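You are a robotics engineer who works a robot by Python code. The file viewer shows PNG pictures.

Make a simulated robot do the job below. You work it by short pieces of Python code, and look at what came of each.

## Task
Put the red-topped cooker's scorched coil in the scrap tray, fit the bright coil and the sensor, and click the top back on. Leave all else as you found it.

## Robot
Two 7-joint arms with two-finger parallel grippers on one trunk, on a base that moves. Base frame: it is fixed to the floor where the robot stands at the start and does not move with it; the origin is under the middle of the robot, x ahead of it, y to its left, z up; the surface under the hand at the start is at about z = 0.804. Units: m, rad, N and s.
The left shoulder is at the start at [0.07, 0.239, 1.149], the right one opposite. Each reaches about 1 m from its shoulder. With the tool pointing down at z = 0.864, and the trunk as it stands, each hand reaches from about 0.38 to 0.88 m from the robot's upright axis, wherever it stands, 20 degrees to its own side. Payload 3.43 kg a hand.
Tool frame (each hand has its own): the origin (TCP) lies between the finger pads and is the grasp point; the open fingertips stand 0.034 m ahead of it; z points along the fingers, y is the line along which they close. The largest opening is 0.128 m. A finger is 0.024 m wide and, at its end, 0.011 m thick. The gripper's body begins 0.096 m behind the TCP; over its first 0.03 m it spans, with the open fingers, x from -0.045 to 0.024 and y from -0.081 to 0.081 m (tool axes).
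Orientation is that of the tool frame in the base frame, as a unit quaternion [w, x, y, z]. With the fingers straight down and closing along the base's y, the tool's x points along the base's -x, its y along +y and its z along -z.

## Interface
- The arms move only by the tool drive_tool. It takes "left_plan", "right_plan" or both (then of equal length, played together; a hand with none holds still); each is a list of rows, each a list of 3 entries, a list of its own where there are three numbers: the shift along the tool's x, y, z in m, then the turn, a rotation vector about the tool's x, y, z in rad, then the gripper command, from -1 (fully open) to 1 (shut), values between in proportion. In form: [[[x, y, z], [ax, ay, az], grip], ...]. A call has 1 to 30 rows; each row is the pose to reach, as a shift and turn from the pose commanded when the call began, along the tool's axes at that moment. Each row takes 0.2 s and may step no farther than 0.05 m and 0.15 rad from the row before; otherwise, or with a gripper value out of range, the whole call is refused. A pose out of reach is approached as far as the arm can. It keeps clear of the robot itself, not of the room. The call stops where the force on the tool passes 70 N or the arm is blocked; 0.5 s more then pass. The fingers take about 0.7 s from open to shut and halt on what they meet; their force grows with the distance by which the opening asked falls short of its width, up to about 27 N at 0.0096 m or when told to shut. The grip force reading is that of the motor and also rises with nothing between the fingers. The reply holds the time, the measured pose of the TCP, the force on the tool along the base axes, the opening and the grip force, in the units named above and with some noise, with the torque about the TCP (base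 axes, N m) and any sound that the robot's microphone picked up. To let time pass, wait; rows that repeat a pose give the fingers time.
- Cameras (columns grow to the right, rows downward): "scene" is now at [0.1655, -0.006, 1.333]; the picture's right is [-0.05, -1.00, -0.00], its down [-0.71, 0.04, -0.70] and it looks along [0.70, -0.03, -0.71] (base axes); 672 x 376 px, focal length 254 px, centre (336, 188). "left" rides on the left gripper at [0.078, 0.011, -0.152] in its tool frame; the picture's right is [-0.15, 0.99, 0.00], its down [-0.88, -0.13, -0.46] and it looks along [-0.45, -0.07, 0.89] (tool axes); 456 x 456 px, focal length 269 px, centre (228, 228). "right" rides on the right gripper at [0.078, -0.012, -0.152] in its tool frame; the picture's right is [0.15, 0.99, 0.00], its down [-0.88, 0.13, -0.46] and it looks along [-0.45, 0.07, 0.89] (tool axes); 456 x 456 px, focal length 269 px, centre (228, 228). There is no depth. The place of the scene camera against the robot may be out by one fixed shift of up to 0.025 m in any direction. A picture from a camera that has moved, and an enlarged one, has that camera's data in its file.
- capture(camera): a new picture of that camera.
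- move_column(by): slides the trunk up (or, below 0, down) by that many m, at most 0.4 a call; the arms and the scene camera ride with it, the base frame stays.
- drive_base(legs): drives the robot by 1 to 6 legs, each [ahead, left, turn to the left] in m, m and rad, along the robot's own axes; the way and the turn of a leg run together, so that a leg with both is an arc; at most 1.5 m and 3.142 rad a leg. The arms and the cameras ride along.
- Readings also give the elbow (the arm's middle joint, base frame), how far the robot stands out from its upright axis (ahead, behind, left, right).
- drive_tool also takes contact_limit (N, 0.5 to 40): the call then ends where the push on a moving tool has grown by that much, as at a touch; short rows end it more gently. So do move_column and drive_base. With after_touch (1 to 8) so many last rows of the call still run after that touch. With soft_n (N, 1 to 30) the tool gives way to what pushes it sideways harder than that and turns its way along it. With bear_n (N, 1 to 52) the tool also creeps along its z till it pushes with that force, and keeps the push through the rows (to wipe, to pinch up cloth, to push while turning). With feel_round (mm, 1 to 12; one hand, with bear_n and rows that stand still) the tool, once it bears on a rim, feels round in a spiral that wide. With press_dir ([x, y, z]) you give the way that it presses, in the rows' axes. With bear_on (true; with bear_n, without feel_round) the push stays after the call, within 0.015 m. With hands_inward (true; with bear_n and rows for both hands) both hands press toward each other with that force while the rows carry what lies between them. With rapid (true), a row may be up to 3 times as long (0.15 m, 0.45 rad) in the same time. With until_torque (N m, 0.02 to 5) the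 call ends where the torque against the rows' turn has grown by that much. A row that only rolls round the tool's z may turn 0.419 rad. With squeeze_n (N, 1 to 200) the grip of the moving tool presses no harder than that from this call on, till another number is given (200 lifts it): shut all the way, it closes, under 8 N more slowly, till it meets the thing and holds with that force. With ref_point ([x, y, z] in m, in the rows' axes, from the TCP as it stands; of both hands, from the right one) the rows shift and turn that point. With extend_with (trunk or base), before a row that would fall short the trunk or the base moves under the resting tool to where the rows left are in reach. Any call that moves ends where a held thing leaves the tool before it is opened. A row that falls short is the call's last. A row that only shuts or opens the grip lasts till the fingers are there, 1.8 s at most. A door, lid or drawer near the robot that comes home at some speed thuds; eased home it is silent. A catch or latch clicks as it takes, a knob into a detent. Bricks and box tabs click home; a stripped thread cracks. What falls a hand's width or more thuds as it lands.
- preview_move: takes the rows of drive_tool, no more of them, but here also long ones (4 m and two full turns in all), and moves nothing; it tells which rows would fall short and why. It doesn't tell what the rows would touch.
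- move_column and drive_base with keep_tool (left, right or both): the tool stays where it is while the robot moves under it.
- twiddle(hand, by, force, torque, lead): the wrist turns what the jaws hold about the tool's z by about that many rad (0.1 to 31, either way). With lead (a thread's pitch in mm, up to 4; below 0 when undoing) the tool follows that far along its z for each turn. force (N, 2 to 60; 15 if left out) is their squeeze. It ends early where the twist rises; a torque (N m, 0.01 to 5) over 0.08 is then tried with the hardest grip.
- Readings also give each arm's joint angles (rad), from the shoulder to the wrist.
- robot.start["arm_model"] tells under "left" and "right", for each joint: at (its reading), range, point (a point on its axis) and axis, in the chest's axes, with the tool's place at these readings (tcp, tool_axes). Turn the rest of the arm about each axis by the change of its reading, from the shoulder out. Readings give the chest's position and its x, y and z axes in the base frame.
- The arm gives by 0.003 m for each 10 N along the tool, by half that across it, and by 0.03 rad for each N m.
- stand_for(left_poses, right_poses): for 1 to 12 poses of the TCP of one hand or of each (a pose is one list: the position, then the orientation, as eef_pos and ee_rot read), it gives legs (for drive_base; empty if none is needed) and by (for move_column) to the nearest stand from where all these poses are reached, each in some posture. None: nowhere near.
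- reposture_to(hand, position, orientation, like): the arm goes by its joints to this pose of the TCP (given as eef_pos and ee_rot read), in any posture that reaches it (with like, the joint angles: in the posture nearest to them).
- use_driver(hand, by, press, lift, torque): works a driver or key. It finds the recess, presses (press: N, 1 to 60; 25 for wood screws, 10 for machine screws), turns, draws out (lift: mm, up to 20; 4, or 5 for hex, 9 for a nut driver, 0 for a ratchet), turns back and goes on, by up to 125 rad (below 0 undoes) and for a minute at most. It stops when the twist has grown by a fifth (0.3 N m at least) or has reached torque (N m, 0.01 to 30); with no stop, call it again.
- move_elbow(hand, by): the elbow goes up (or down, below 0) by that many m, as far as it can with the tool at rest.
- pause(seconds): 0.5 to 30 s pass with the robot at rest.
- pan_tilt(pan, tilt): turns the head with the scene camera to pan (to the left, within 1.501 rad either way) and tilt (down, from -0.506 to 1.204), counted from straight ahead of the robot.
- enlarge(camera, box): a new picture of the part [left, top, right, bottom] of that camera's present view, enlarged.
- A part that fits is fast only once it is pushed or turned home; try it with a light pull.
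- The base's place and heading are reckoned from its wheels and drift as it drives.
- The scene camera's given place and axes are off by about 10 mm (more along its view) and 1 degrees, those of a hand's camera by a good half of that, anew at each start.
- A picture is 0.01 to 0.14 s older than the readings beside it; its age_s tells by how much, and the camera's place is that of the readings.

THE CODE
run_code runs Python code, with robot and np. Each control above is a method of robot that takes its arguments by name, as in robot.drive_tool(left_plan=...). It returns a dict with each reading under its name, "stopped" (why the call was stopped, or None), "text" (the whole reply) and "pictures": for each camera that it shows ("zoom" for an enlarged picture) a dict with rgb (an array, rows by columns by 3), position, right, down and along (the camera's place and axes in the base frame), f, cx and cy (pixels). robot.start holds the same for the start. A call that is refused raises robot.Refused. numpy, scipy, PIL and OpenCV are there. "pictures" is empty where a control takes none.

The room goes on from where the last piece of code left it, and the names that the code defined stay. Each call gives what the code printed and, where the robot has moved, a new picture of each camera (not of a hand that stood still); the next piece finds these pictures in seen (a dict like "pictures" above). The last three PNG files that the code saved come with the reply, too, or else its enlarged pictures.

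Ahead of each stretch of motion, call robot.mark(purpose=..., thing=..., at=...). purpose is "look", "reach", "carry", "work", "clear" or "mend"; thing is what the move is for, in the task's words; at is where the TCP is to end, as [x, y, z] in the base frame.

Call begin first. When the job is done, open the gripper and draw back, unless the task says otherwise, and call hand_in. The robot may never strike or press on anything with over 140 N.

Request:
begin()

```text
The code runs in /workdir/runs/start0.
time_s: 0.0
left_eef_pos: [0.666, 0.164, 1.0239]
left_ee_rot: [-0.001, 0.0, 1.0, 0.0]
left_wrist_force: [0.7, 0.1, 0.5]
left_wrist_torque: [-0.01, -0.03, 0.0]
left_finger_gap: 0.1283
left_grip_force: 0.1
left_joint angles: [1.656, 0.515, -1.395, 1.503, -1.513, 1.791, -2.142]
left_elbow: [0.4569, 0.4257, 1.1878]
right_eef_pos: [0.5435, -0.2583, 1.1026]
right_ee_rot: [-0.001, 0.0, 1.0, 0.0]
right_wrist_force: [0.7, -0.2, 0.0]
right_wrist_torque: [0.0, 0.02, 0.02]
right_finger_gap: 0.1282
right_grip_force: 0.0
right_joint angles: [1.662, 0.787, -1.145, 1.888, -1.344, 2.011, -1.976]
right_elbow: [0.3919, -0.5195, 1.1939]
trunk travel left (down, up): [-0.629, 0.311]
robot x, y, heading: [0.002, -0.0009, 0.002]
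stands out: [0.72, 0.299, 0.501, 0.605]
chest position: [0.0054, -0.002, 1.1495]
chest axes: [[1.0, 0.0, -0.0045], [0.0, 1.0, 0.0004], [0.0045, -0.0004, 1.0]]
head pan, tilt: [-0.049, 0.787]
at 0 s; pictures: scene, right, left
```

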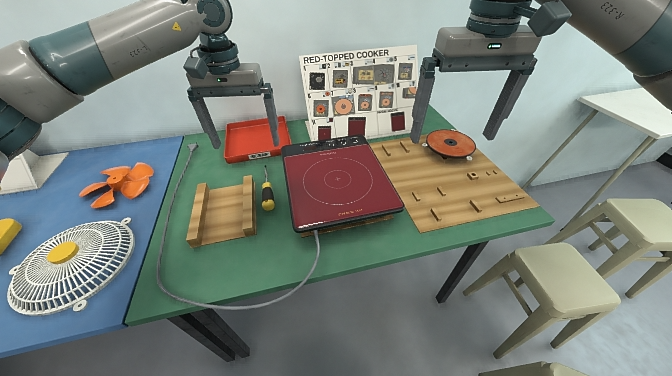

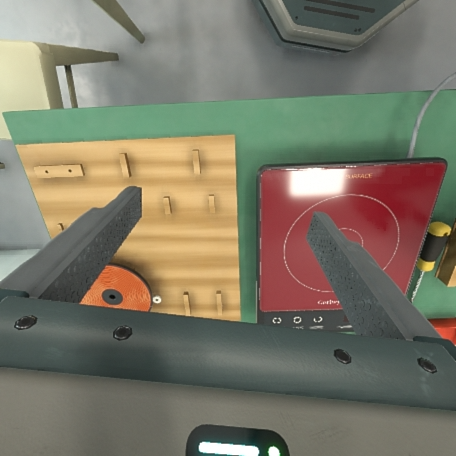

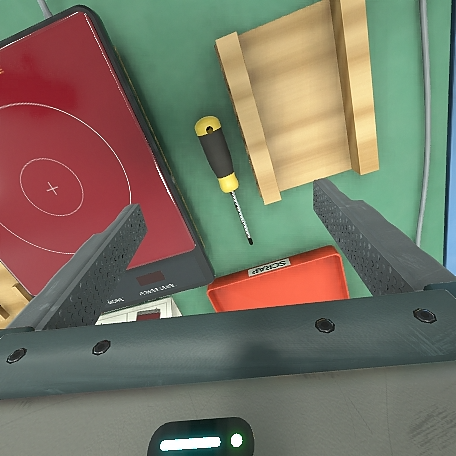

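```python
from PIL import Image
def save(p,name):
    Image.fromarray(p['rgb']).save(name)
r=robot.enlarge(camera='scene',box=[295,40,425,145]); z=r['pictures']['zoom']; print(z['rgb'].shape, {k:v for k,v in z.items() if k!='rgb'})
save(z,'card.png')
r=robot.enlarge(camera='scene',box=[370,120,545,240]); save(r['pictures']['zoom'],'board.png')
r=robot.enlarge(camera='scene',box=[265,125,420,250]); save(r['pictures']['zoom'],'cooker.png')
print(robot.start.keys())
print(robot.start['text'])
```

```text
(376, 672, 3) {'position': array([ 0.1655, -0.006 ,  1.333 ]), 'right': array([-4.910e-02, -9.988e-01, -2.000e-04]), 'down': array([-0.7106,  0.0351, -0.7027]), 'along': array([ 0.7019, -0.0344, -0.7115]), 'f': 909.3, 'cx': 250.1, 'cy': 530.0, 'age_s': 0.029}
dict_keys(['stopped', 'text', 'time_s', 'left_eef_pos', 'left_ee_rot', 'left_wrist_force', 'left_wrist_torque', 'left_finger_gap', 'left_grip_force', 'left_joint angles', 'left_elbow', 'right_eef_pos', 'right_ee_rot', 'right_wrist_force', 'right_wrist_torque', 'right_finger_gap', 'right_grip_force', 'right_joint angles', 'right_elbow', 'trunk travel left (down, up)', 'robot x, y, heading', 'stands out', 'chest position', 'chest axes', 'head pan, tilt', 'pictures', 'arm_model'])
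time_s: 0.0
left_eef_pos: [0.666, 0.164, 1.0239]
left_ee_rot: [-0.001, 0.0, 1.0, 0.0]
left_wrist_force: [0.7, 0.1, 0.5]
left_wrist_torque: [-0.01, -0.03, 0.0]
left_finger_gap: 0.1283
left_grip_force: 0.1
left_joint angles: [1.656, 0.515, -1.395, 1.503, -1.513, 1.791, -2.142]
left_elbow: [0.4569, 0.4257, 1.1878]
right_eef_pos: [0.5435, -0.2583, 1.1026]
right_ee_rot: [-0.001, 0.0, 1.0, 0.0]
right_wrist_force: [0.7, -0.2, 0.0]
right_wrist_torque: [0.0, 0.02, 0.02]
right_finger_gap: 0.1282
right_grip_force: 0.0
right_joint angles: [1.662, 0.787, -1.145, 1.888, -1.344, 2.011, -1.976]
right_elbow: [0.3919, -0.5195, 1.1939]
trunk travel left (down, up): [-0.629, 0.311]
robot x, y, heading: [0.002, -0.0009, 0.002]
stands out: [0.72, 0.299, 0.501, 0.605]
chest position: [0.0054, -0.002, 1.1495]
chest axes: [[1.0, 0.0, -0.0045], [0.0, 1.0, 0.0004], [0.0045, -0.0004, 1.0]]
head pan, tilt: [-0.049, 0.787]
at 0 s; pictures: card.png, board.png, cooker.png
```

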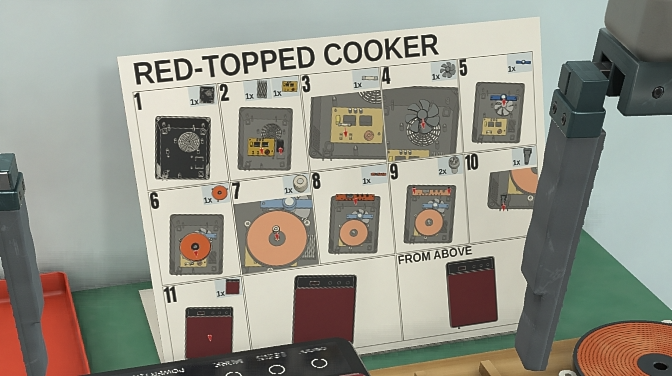

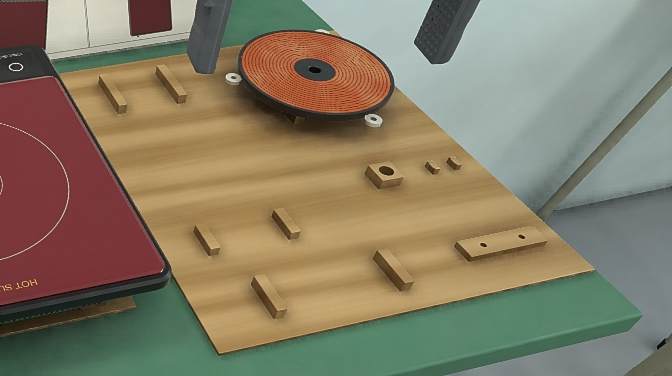

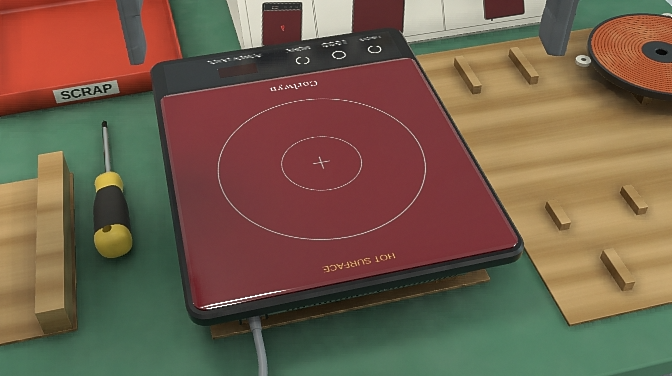

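```python
def zoom(cam,box,name,scale=1):
    r=robot.enlarge(camera=cam,box=box); z=r['pictures']['zoom']
    im=Image.fromarray(z['rgb'])
    if scale!=1: im=im.resize((int(im.width*scale),int(im.height*scale)),Image.LANCZOS)
    im.save(name); return z
z=zoom('scene',[303,58,363,92],'c1.png',2);print(z['f'])
z=zoom('scene',[305,88,365,122],'c2.png',2)
z=zoom('scene',[360,80,420,114],'c3.png',2)
```

```text
2808.1
at 0 s; pictures: c1.png, c2.png, c3.png
```

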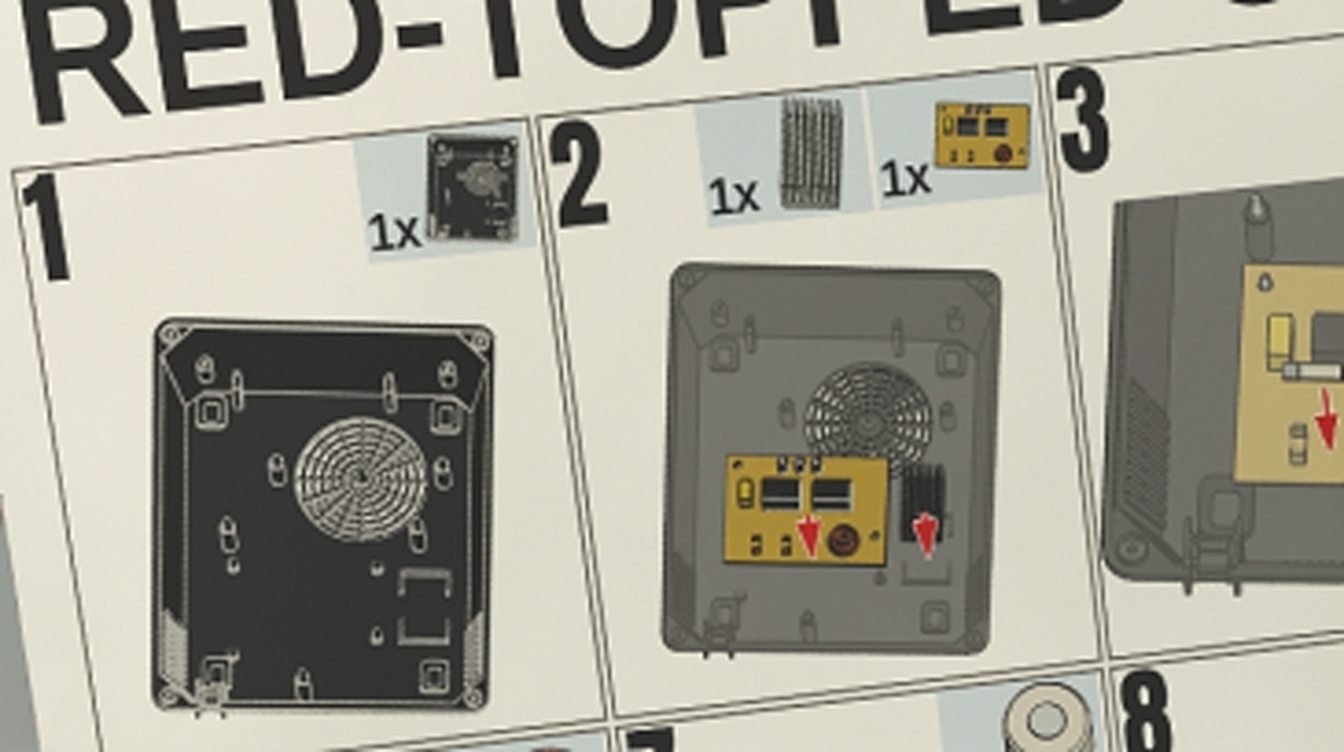

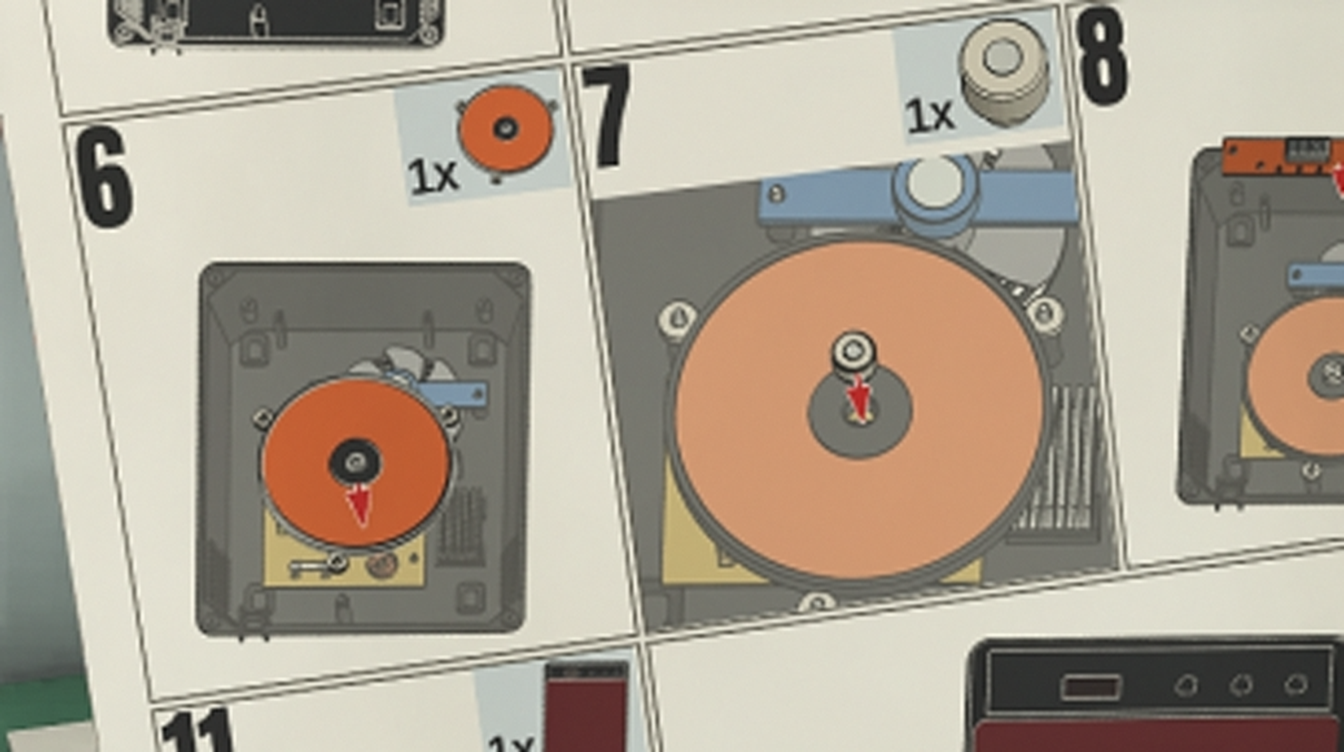

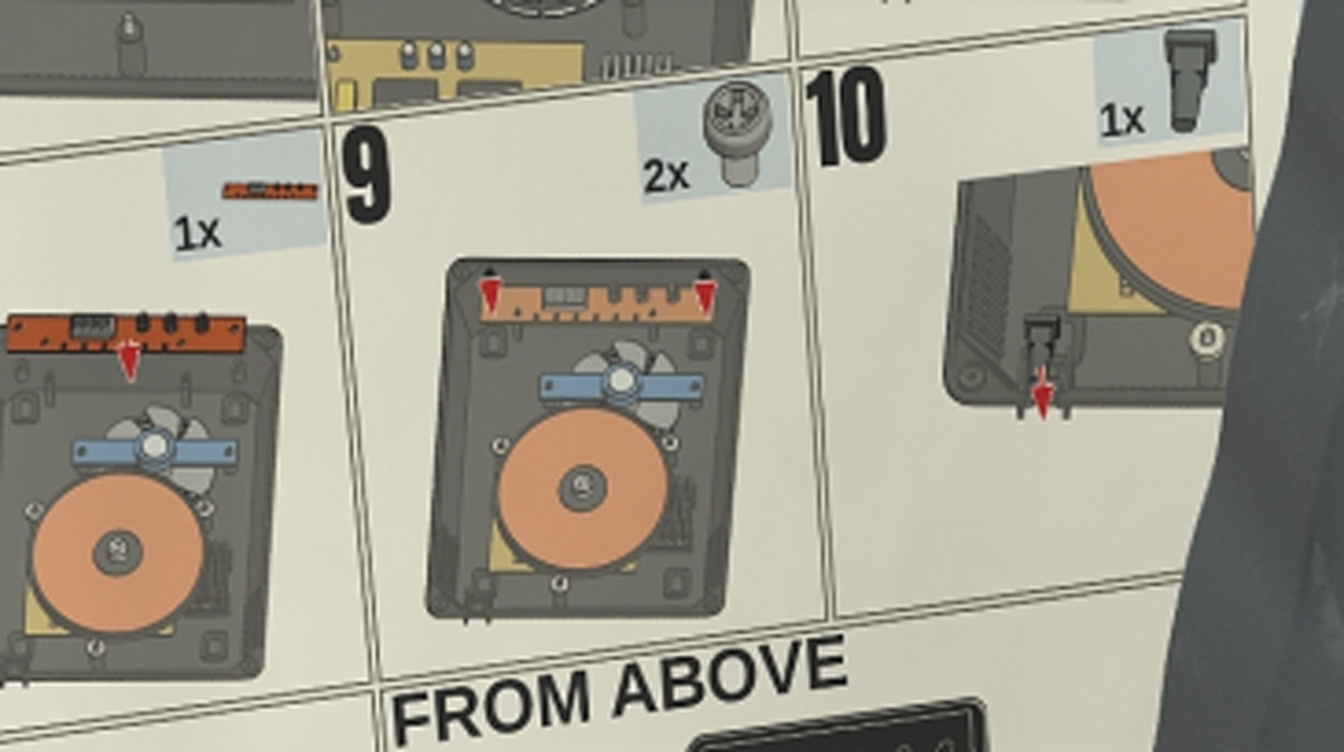

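```python
z=zoom('scene',[310,105,410,145],'c1.png',2);print(z['f'])
z=zoom('scene',[285,195,355,245],'c2.png',2)
z=zoom('scene',[350,190,420,235],'c3.png',2)
```

```text
1706.4
at 0 s; pictures: c1.png, c2.png, c3.png
```

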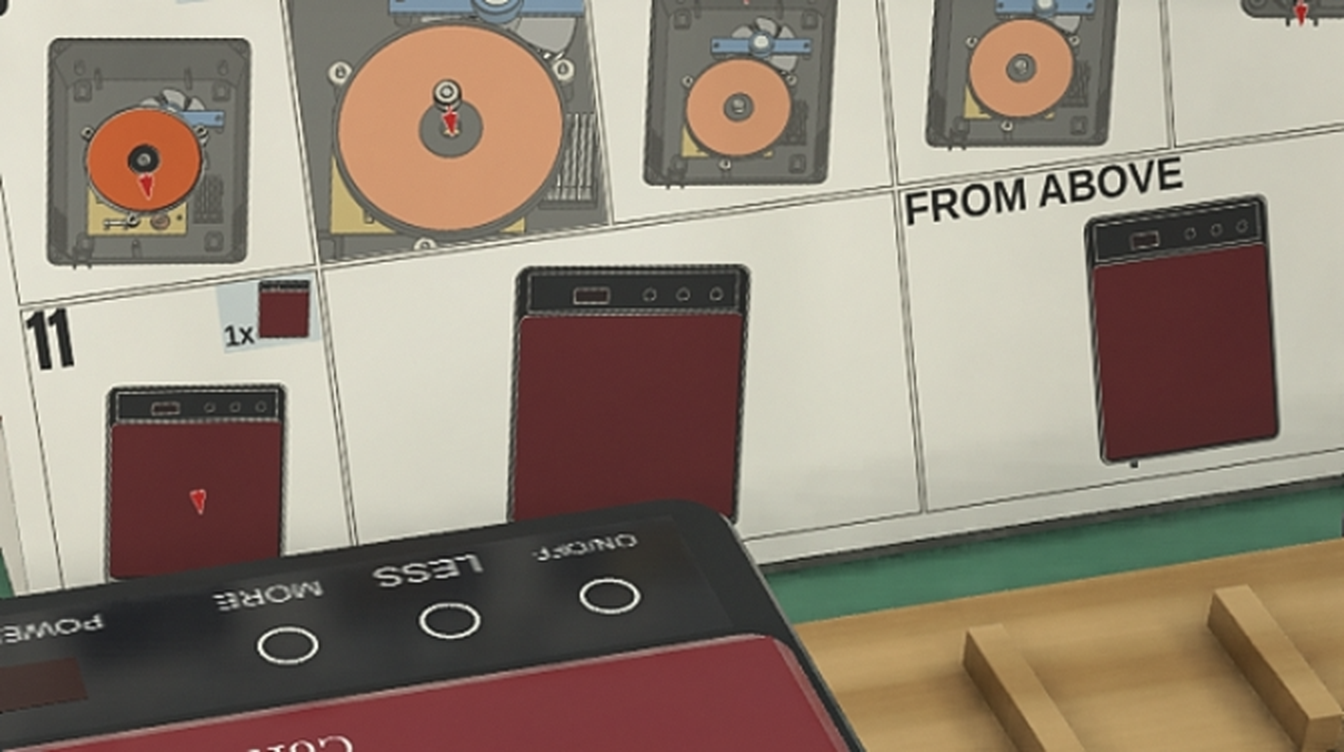

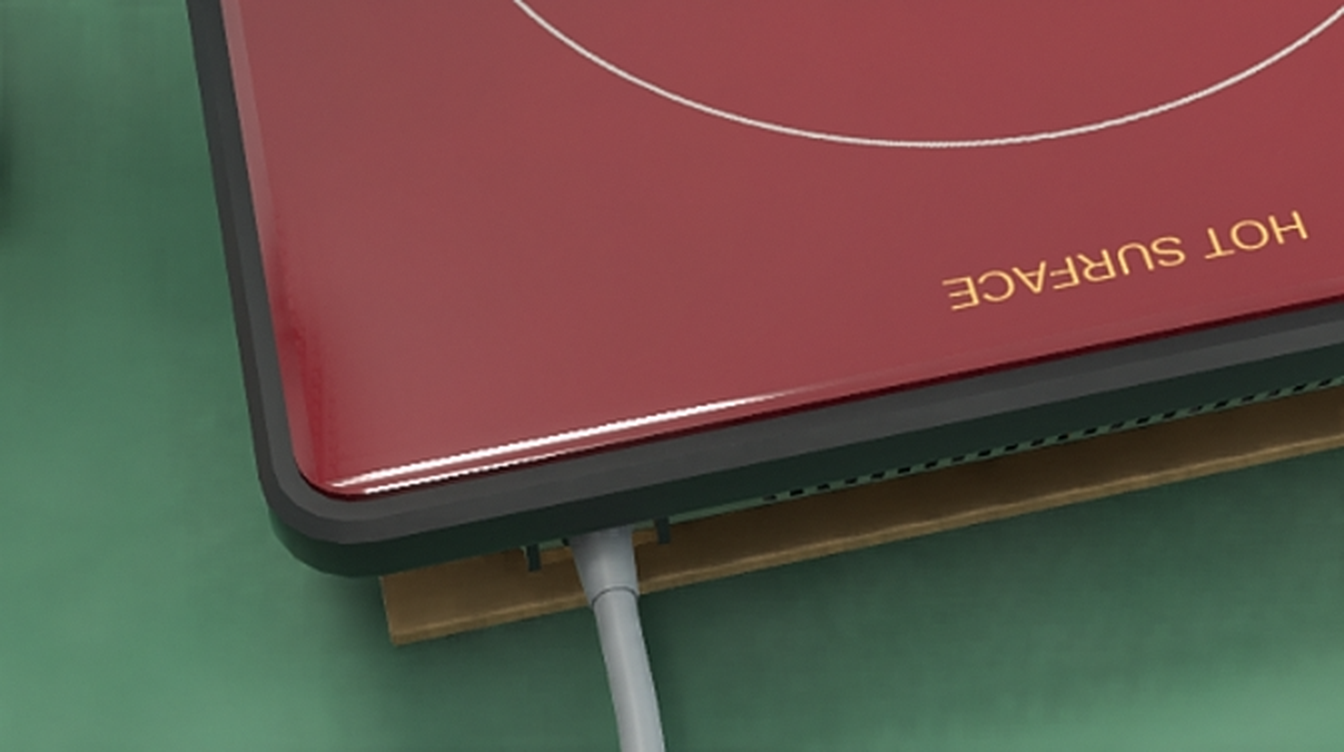

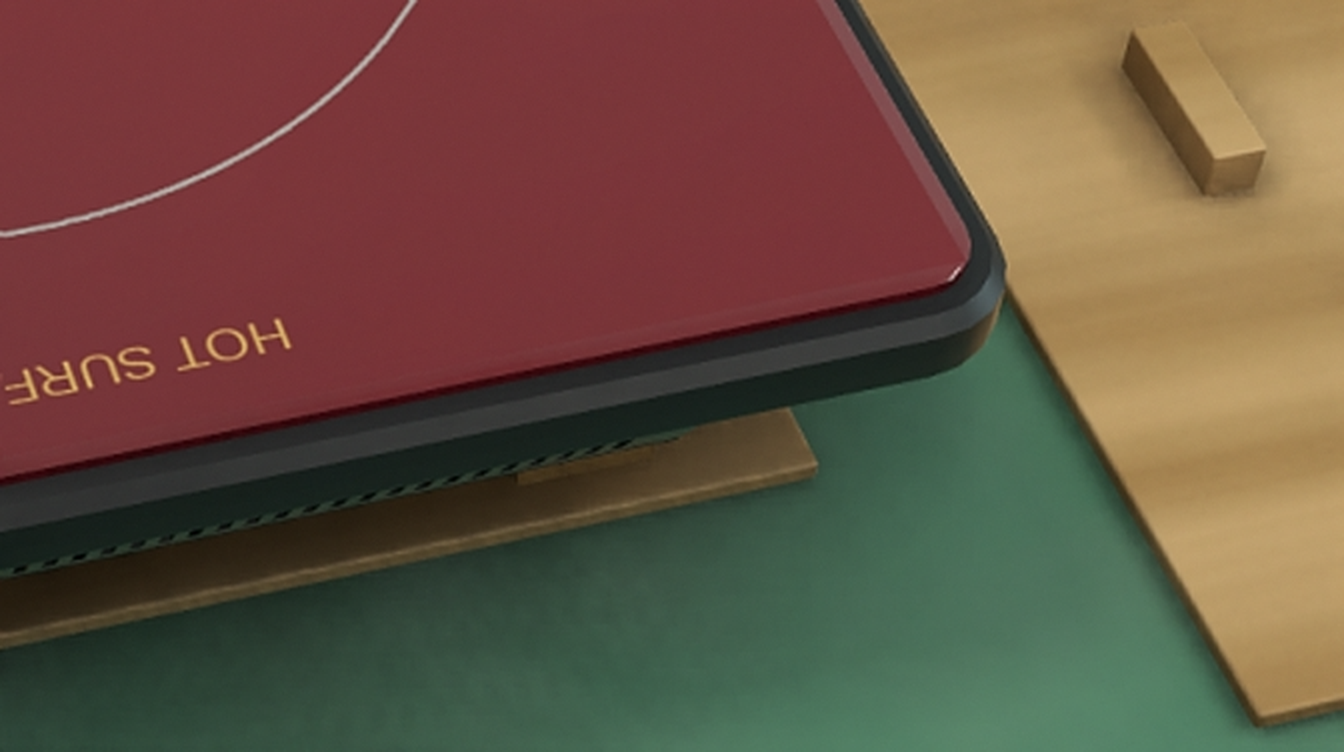

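```python
z=zoom('right',[240,140,456,356],'c1.png',2);print(z['f'])
z=zoom('left',[0,0,330,330],'c2.png',2)
z=zoom('scene',[170,105,310,255],'c3.png',2)
```

```text
567.3
at 0 s; pictures: c1.png, c2.png, c3.png
```

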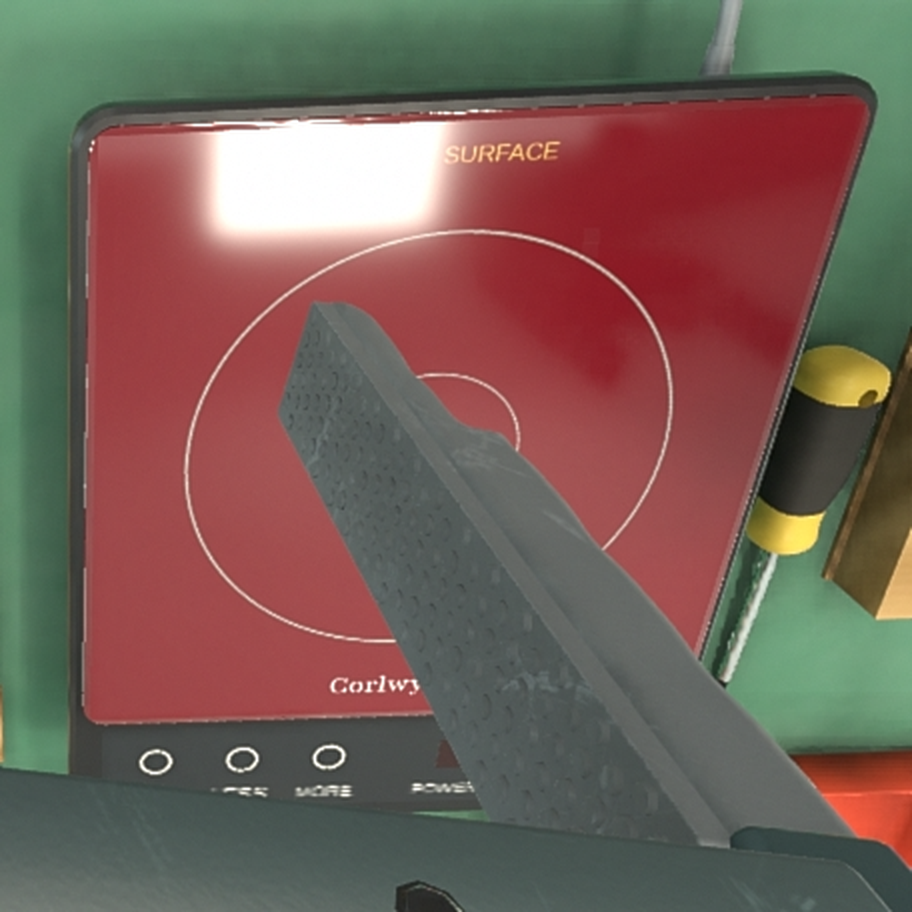

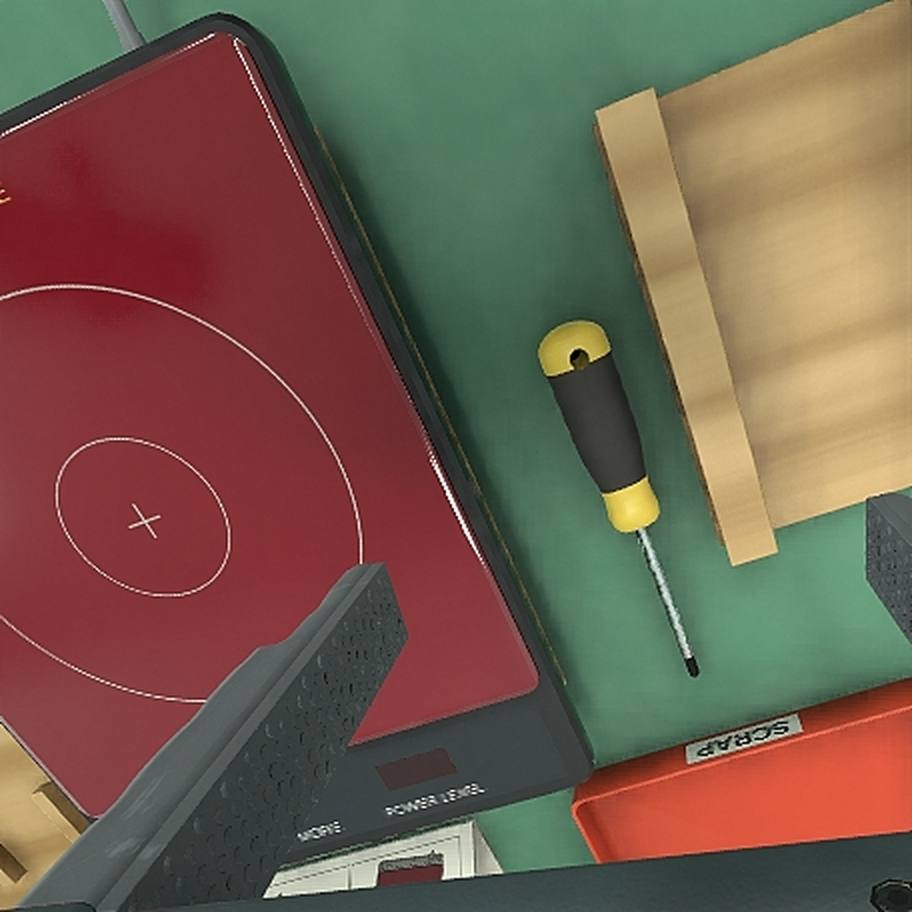

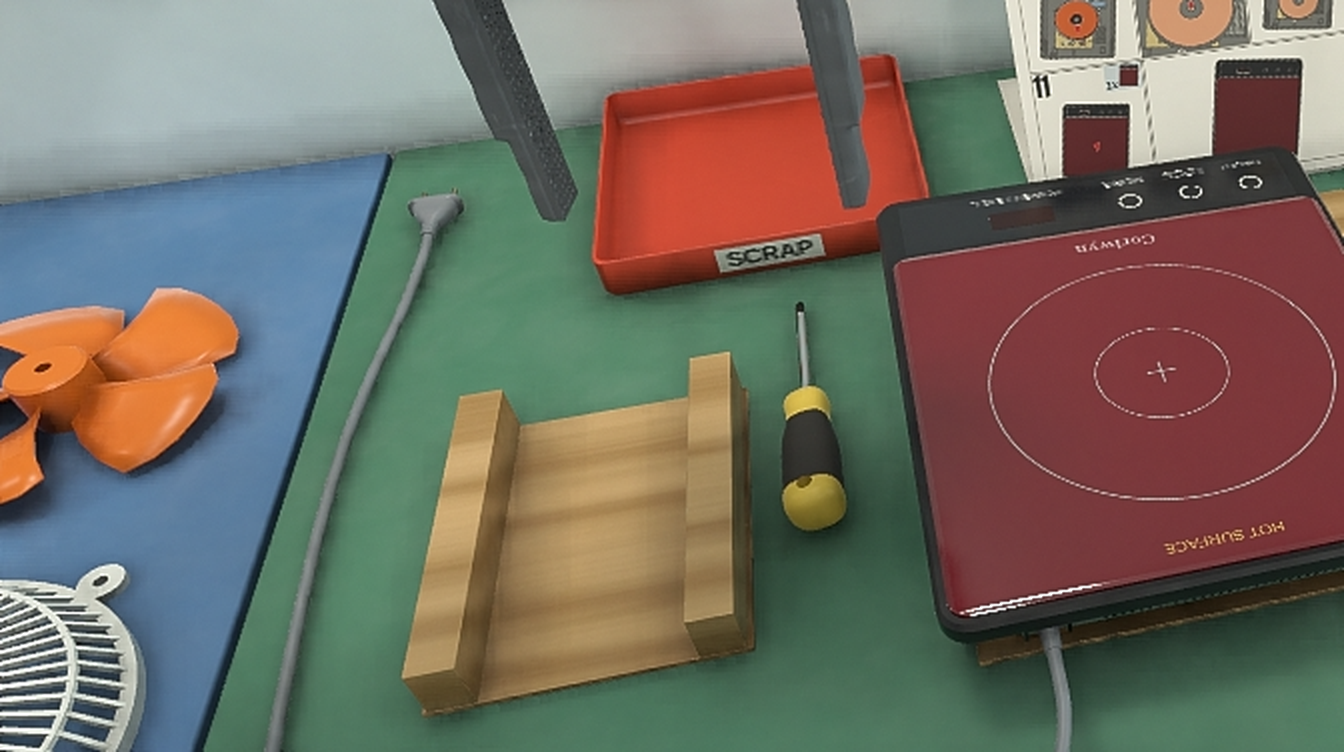

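```python
import cv2
from scipy.spatial.transform import Rotation as Rot
np.set_printoptions(precision=4,suppress=True)
def ray(p,u,v):
    d=np.array(p['along'])+np.array(p['right'])*(u-p['cx'])/p['f']+np.array(p['down'])*(v-p['cy'])/p['f']
    return np.array(p['position']),d/np.linalg.norm(d)
def onz(p,u,v,z):
    o,d=ray(p,u,v); return o+d*(z-o[2])/d[2]
def proj(p,X):
    X=np.array(X)-p['position']; w=X@np.array(p['along'])
    return np.array([p['cx']+p['f']*(X@np.array(p['right']))/w,p['cy']+p['f']*(X@np.array(p['down']))/w])
def tri(*rays):
    A=np.zeros((3,3));b=np.zeros(3)
    for o,d in rays:
        M=np.eye(3)-np.outer(d,d);A+=M;b+=M@o
    X=np.linalg.solve(A,b)
    return X,[round(float(np.linalg.norm(np.cross(X-o,d))),4) for o,d in rays]
S=robot.start['pictures']
for k in S: print(k,{a:b for a,b in S[k].items() if a!='rgb'})
zr=zoom('right',[240,140,456,356],'c1.png',2)
zl=zoom('left',[0,0,330,330],'c2.png',2)
zs=zoom('scene',[265,125,420,250],'c3.png',2)
print('cross',tri(ray(zl,145/2,520/2),ray(zs,321,162)))
print('near-left red',tri(ray(zl,228/2,30/2),ray(zs,195,308),ray(zr,868/2,100/2)))
print('near-right red',tri(ray(zs,517,247),ray(zr,93/2,132/2)))
print('far-left red',tri(ray(zl,540/2,690/2),ray(zs,161,97)))
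print('far-right red',tri(ray(zs,414,59),ray(zr,85/2,720/2)))
print('onoff',tri(ray(zs,374,49),ray(zr,155/2,761/2)))
print('screwdriver tip',tri(ray(zs,105,122),ray(zl,694/2,677/2)))
```

```text
scene {'position': array([ 0.1655, -0.006 ,  1.333 ]), 'right': array([-0.0491, -0.9988, -0.0002]), 'down': array([-0.7106,  0.0351, -0.7027]), 'along': array([ 0.7019, -0.0344, -0.7115]), 'f': 253.9, 'cx': 336.0, 'cy': 188.0, 'age_s': 0.029}
right {'position': array([ 0.4674, -0.2702,  1.256 ]), 'right': array([-0.1464,  0.9892, -0.0001]), 'down': array([0.8806, 0.1303, 0.4557]), 'along': array([ 0.4508,  0.0667, -0.8901]), 'f': 268.7, 'cx': 228.0, 'cy': 228.0, 'age_s': 0.033}
left {'position': array([0.5889, 0.1758, 1.1772]), 'right': array([ 0.147 ,  0.9891, -0.0009]), 'down': array([ 0.8805, -0.1306,  0.4557]), 'along': array([ 0.4507, -0.0677, -0.8902]), 'f': 268.7, 'cx': 228.0, 'cy': 228.0, 'age_s': 0.015}
cross (array([ 0.656 , -0.0373,  0.8758]), [0.0053, 0.0053])
near-left red (array([0.5089, 0.0595, 0.8678]), [0.0065, 0.0088, 0.007])
near-right red (array([ 0.574 , -0.1982,  0.8382]), [0.0032, 0.0032])
far-left red (array([0.7638, 0.1109, 0.8702]), [0.0079, 0.0079])
far-right red (array([ 0.8574, -0.1464,  0.8358]), [0.0034, 0.0034])
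onoff (array([ 0.882 , -0.1049,  0.8332]), [0.0032, 0.0032])
screwdriver tip (array([0.8123, 0.1856, 0.7984]), [0.0071, 0.0071])
at 0 s; pictures: c1.png, c2.png, c3.png
```

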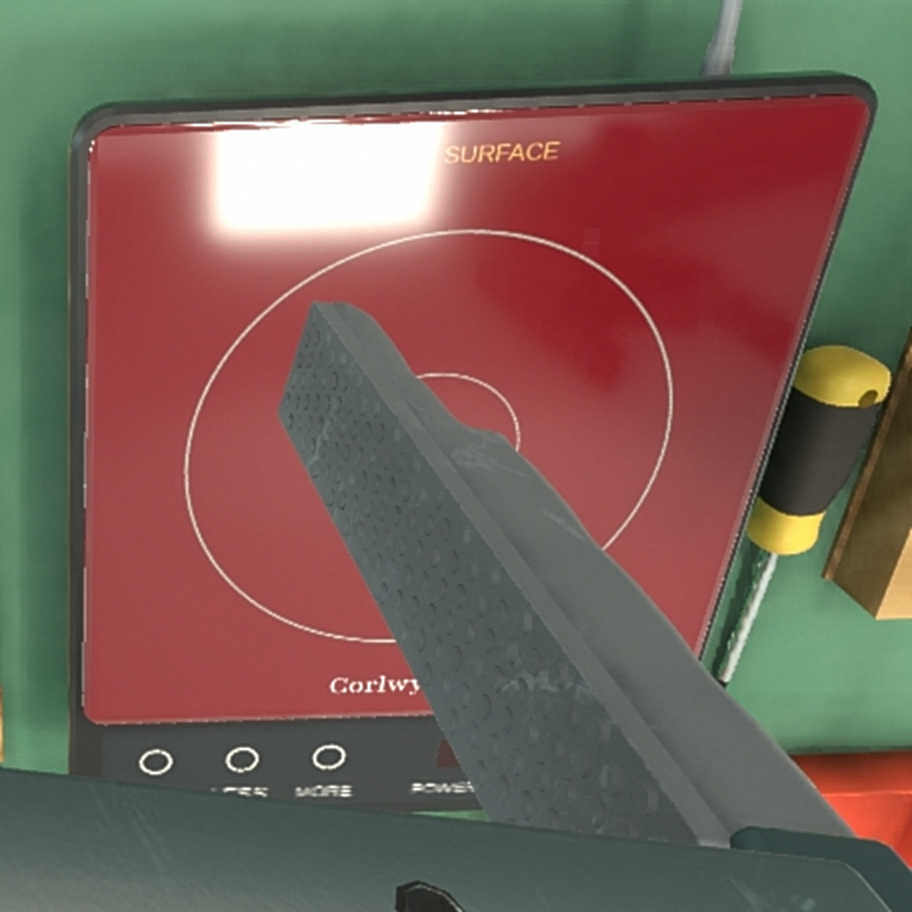

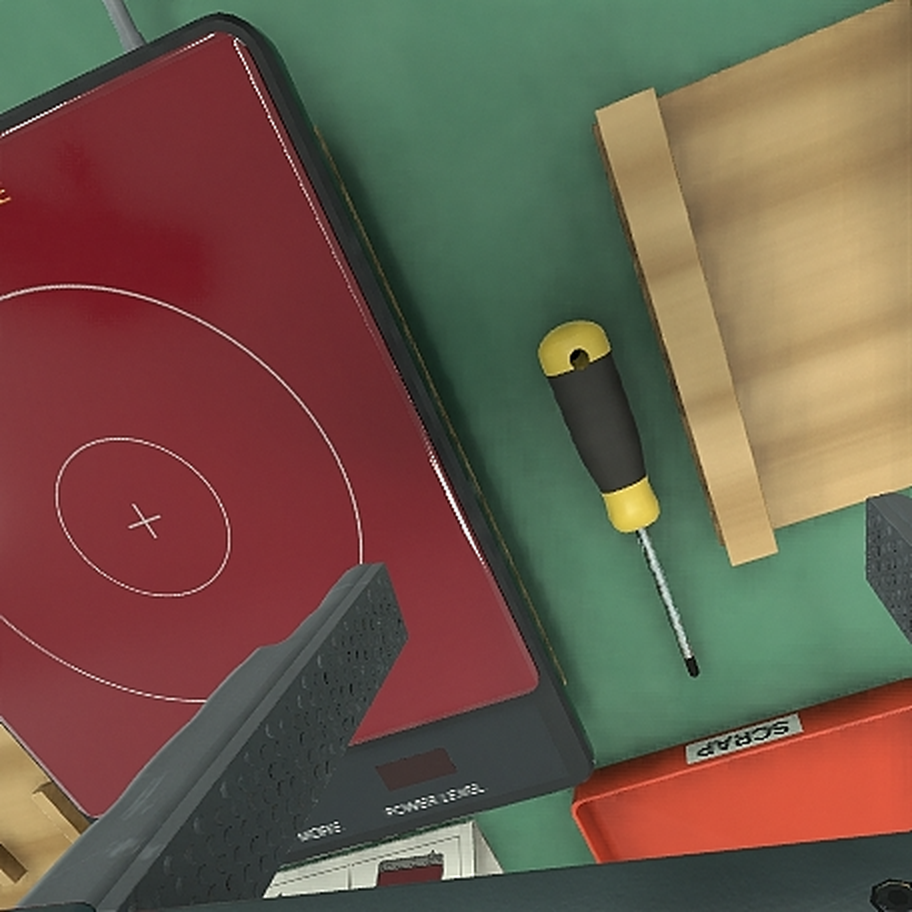

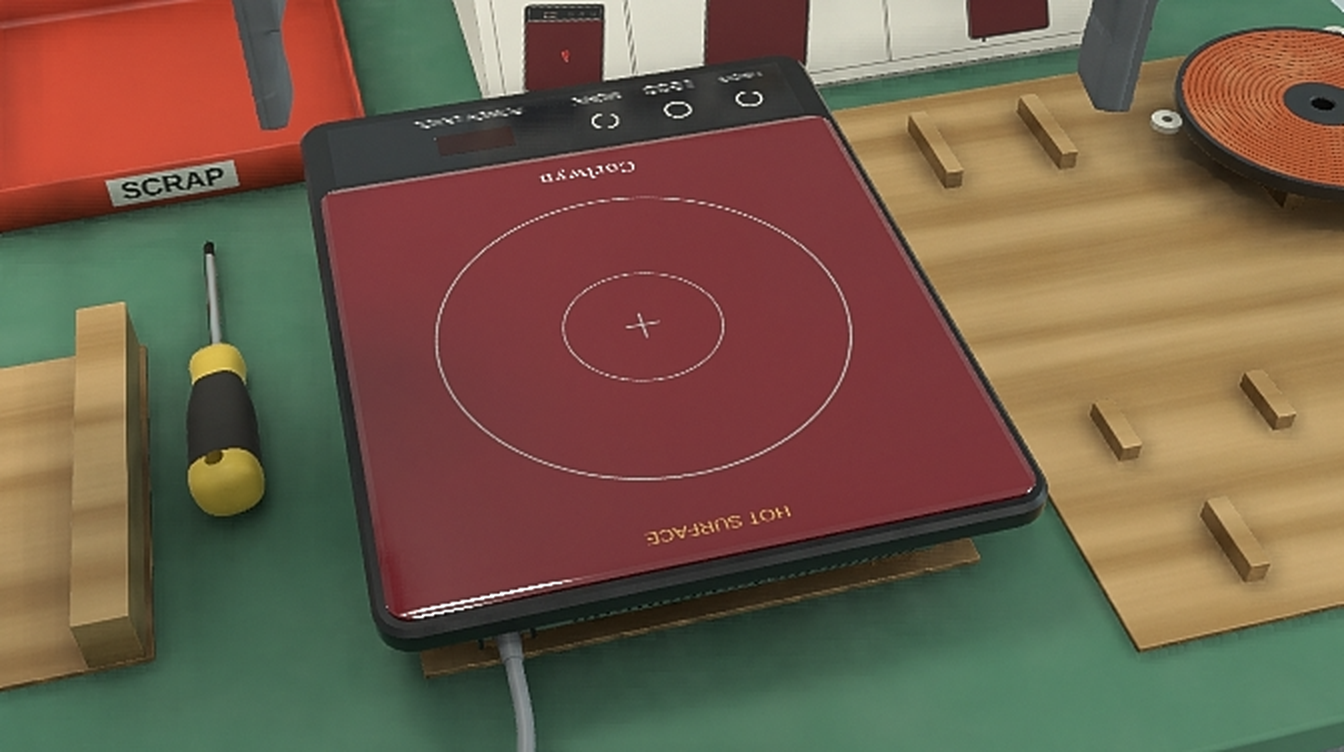

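```python
zf1=zoom('scene',[200,115,290,160],'c1.png',2)
zf2=zoom('scene',[405,105,505,155],'c2.png',2)
a=robot.enlarge(camera='left',box=[95,180,171,256])['pictures']['zoom']
b=robot.enlarge(camera='left',box=[290,160,366,236])['pictures']['zoom']
c=robot.enlarge(camera='right',box=[95,165,171,241])['pictures']['zoom']
d=robot.enlarge(camera='right',box=[285,190,361,266])['pictures']['zoom']
fz=[a,b,c,d]
Image.fromarray(np.vstack([np.hstack([a['rgb'],b['rgb']]),np.hstack([c['rgb'],d['rgb']])])).save('c3.png')
def Rq(q): return Rot.from_quat([q[1],q[2],q[3],q[0]]).as_matrix()
for h,zz,z2 in (('left',(a,b),zf1),('right',(c,d),zf2)):
    P=np.array(robot.start[h+'_eef_pos']);R=Rq(robot.start[h+'_ee_rot'])
    for s,zq in zip((-1,1),zz):
        for x in (-0.012,0.012):
            X=P+R@np.array([x,s*0.064,0.034])
            print(h,s,x,proj(zq,X),proj(z2,X)*2)
```

```text
left -1 -0.012 [328.6582 310.2712] [1203.5276  376.4255]
left -1 0.012 [275.0423 142.2714] [1187.2421  465.2654]
left 1 -0.012 [142.4754 298.6769] [383.6709 399.451 ]
left 1 0.012 [141.9491 115.69  ] [343.3551 489.6381]
right -1 -0.012 [286.5506 261.4524] [1215.5841  416.4759]
right -1 0.012 [287.1211  77.7355] [1303.7626  516.5387]
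right 1 -0.012 [132.0815 243.2536] [304.0519 442.2677]
right 1 0.012 [185.9617  74.4841] [359.0067 544.2709]
at 0 s; pictures: c1.png, c2.png, c3.png
```

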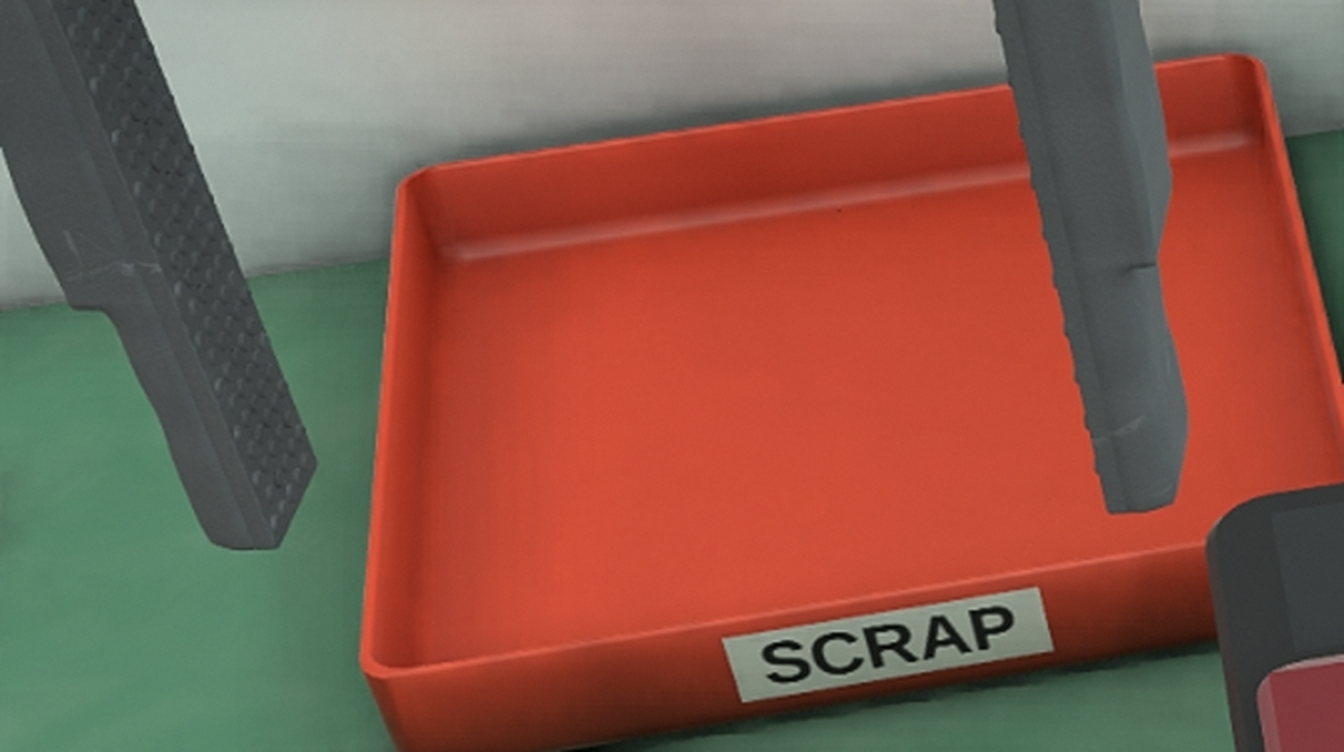

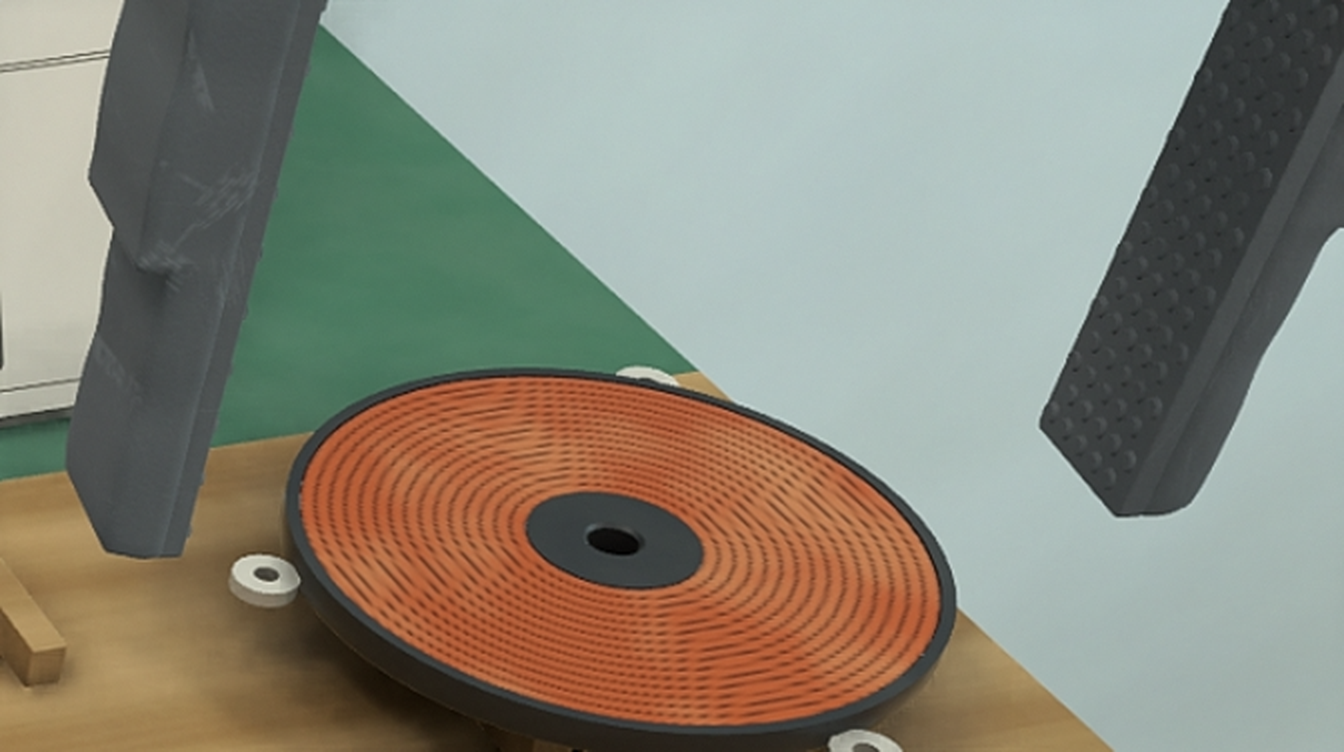

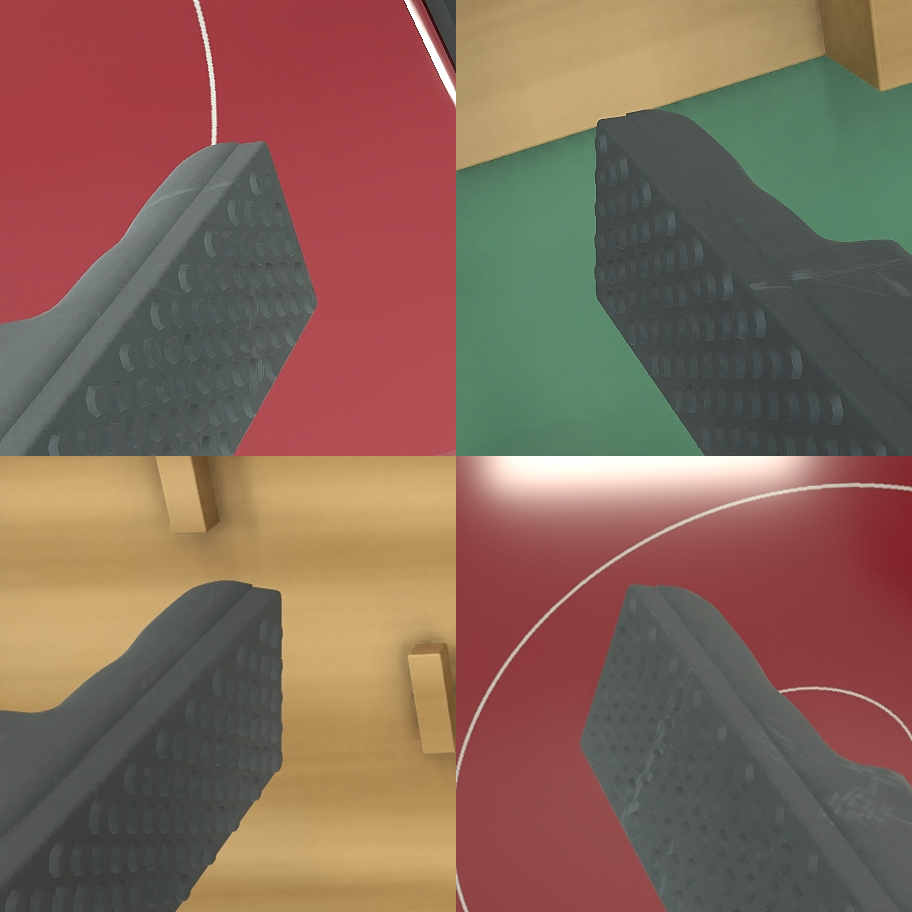

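```python
from scipy.optimize import least_squares
CAL={'scene':np.zeros(6),'left':np.zeros(6),'right':np.zeros(6)}
def meta(p,cam): 
    m={k:v for k,v in p.items() if k!='rgb'}; m['cam']=cam; return m
def cor(p,cam=None,cal=None):
    cam=cam or p['cam']; c=(cal or CAL)[cam]
    R=np.array([p['right'],p['down'],p['along']]).T
    U,_,Vt=np.linalg.svd(R);R=U@Vt
    R2=R@Rot.from_rotvec(c[:3]).as_matrix()
    q=dict(p);q['position']=np.array(p['position'])+R@c[3:];q['right'],q['down'],q['along']=R2.T
    return q
FIX=[] # known 3D
def tip(h,s,x,st=None):
    st=st or robot.start
    return np.array(st[h+'_eef_pos'])+Rq(st[h+'_ee_rot'])@np.array([x*0.0114,s*st[h+'_finger_gap']/2,0.034])
for p,cam,h,s,x,u,v in [(a,'left','left',-1,1,265,141),(a,'left','left',-1,-1,317,303),(b,'left','left',1,1,142,121),(b,'left','left',1,-1,140,296),
  (c,'right','right',-1,1,281,135),(c,'right','right',-1,-1,283,309),(d,'right','right',1,1,175,128),(d,'right','right',1,-1,125,290),
  (zf1,'scene','left',1,-1,317/2,462/2),(zf1,'scene','left',1,1,277/2,548/2),(zf1,'scene','left',-1,1,1108/2,513/2),
  (zf2,'scene','right',-1,-1,1040/2,427/2),(zf2,'scene','right',-1,1,1118/2,517/2),(zf2,'scene','right',1,1,181/2,556/2)]:
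    FIX.append((meta(p,cam),tip(h,s,x),u,v))
OBS={}
def ob(n,p,cam,u,v): OBS.setdefault(n,[]).append((meta(p,cam),u,v))
ob('cross',zl,'left',72.5,260);ob('cross',zs,'scene',321,162.3)
ob('onoff',zs,'scene',374.3,49);ob('onoff',zr,'right',77.7,380.7)
ob('more',zs,'scene',302.5,60.3);ob('more',zr,'right',164.5,378.3)
ob('sdtip',zs,'scene',104.5,121);ob('sdtip',zl,'left',347,338)
ZP={'sdtip':(0.812,0.008)}
SAMEZ=[]
def bundle():
    names=list(OBS);cams=list(CAL)
    X0=[tri(*[ray(cor(p),u,v) for p,u,v in OBS[n]])[0] for n in names]
    def f(x):
        cal={c:x[6*i:6*i+6] for i,c in enumerate(cams)};X=dict(zip(names,x[18:].reshape(-1,3)));r=[]
        for p,P,u,v in FIX: r+=list((proj(cor(p,cal=cal),P)-[u,v])/p['f']/0.002)
        for n in names:
            for p,u,v in OBS[n]: r+=list((proj(cor(p,cal=cal),X[n])-[u,v])/p['f']/0.0015)
            if n in ZP: r.append((X[n][2]-ZP[n][0])/ZP[n][1])
        for g in SAMEZ:
            m=np.mean([X[n][2] for n in g]); r+=[(X[n][2]-m)/0.0005 for n in g]
        for c in cams:
            r+=list(cal[c][:3]/(0.017 if c=='scene' else 0.01))+list(cal[c][3:]/(0.018 if c=='scene' else 0.006))
        return np.array(r)
    s=least_squares(f,np.r_[np.concatenate([CAL[c] for c in cams]),np.ravel(X0)])
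    for i,c in enumerate(cams): CAL[c]=s.x[6*i:6*i+6].copy()
    print('cost',s.cost,len(s.fun),'max',np.abs(s.fun).max());print(CAL)
    return dict(zip(names,s.x[18:].reshape(-1,3)))
PT=bundle();print(PT)
from PIL import ImageDraw
def look(cam,X,half=None):
    p=robot.capture(camera=cam)['pictures'][cam]
    u,v=proj(cor(p,cam),X);H,W=p['rgb'].shape[:2]
    hy=half or 30; hx=hy*W/H
    u=min(max(u,hx),W-hx);v=min(max(v,hy),H-hy)
    z=robot.enlarge(camera=cam,box=[int(round(u-hx)),int(round(v-hy)),int(round(u+hx)),int(round(v+hy))])['pictures']['zoom'];z['cam']=cam
    return z
def zoom(cam,box,name,scale=2):
    z=robot.enlarge(camera=cam,box=box)['pictures']['zoom'];z['cam']=cam
    show(z,name,scale);return z
def show(z,name,scale=2,pts=(),lines=()):
    im=Image.fromarray(z['rgb']).resize((int(z['rgb'].shape[1]*scale),int(z['rgb'].shape[0]*scale)),Image.LANCZOS)
    dr=ImageDraw.Draw(im);q=cor(z)
    for X in pts:
        u,v=proj(q,X)*scale;dr.ellipse([u-2,v-2,u+2,v+2],outline=(0,255,255))
    for L in lines:
        dr.line([tuple(proj(q,X)*scale) for X in L],fill=(0,255,255))
    im.save(name)
z1=zoom('right',[10,120,250,360],'c1.png')
z2=zoom('scene',[385,135,545,240],'c2.png')
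```

```text
cost 5.27237015642734 63 max 1.2510583689231096
{'scene': array([ 0.0077, -0.0109,  0.0129,  0.0225,  0.0016, -0.0129]), 'left': array([-0.0016, -0.0035, -0.0073,  0.0017, -0.0002,  0.0013]), 'right': array([ 0.0085, -0.0022,  0.0001,  0.0014, -0.0046, -0.001 ])}
{'cross': array([ 0.6635, -0.0496,  0.8672]), 'onoff': array([ 0.8432, -0.1176,  0.8642]), 'more': array([ 0.8277, -0.0391,  0.8647]), 'sdtip': array([0.8105, 0.18  , 0.8083])}
at 0 s; pictures: c1.png, c2.png
```

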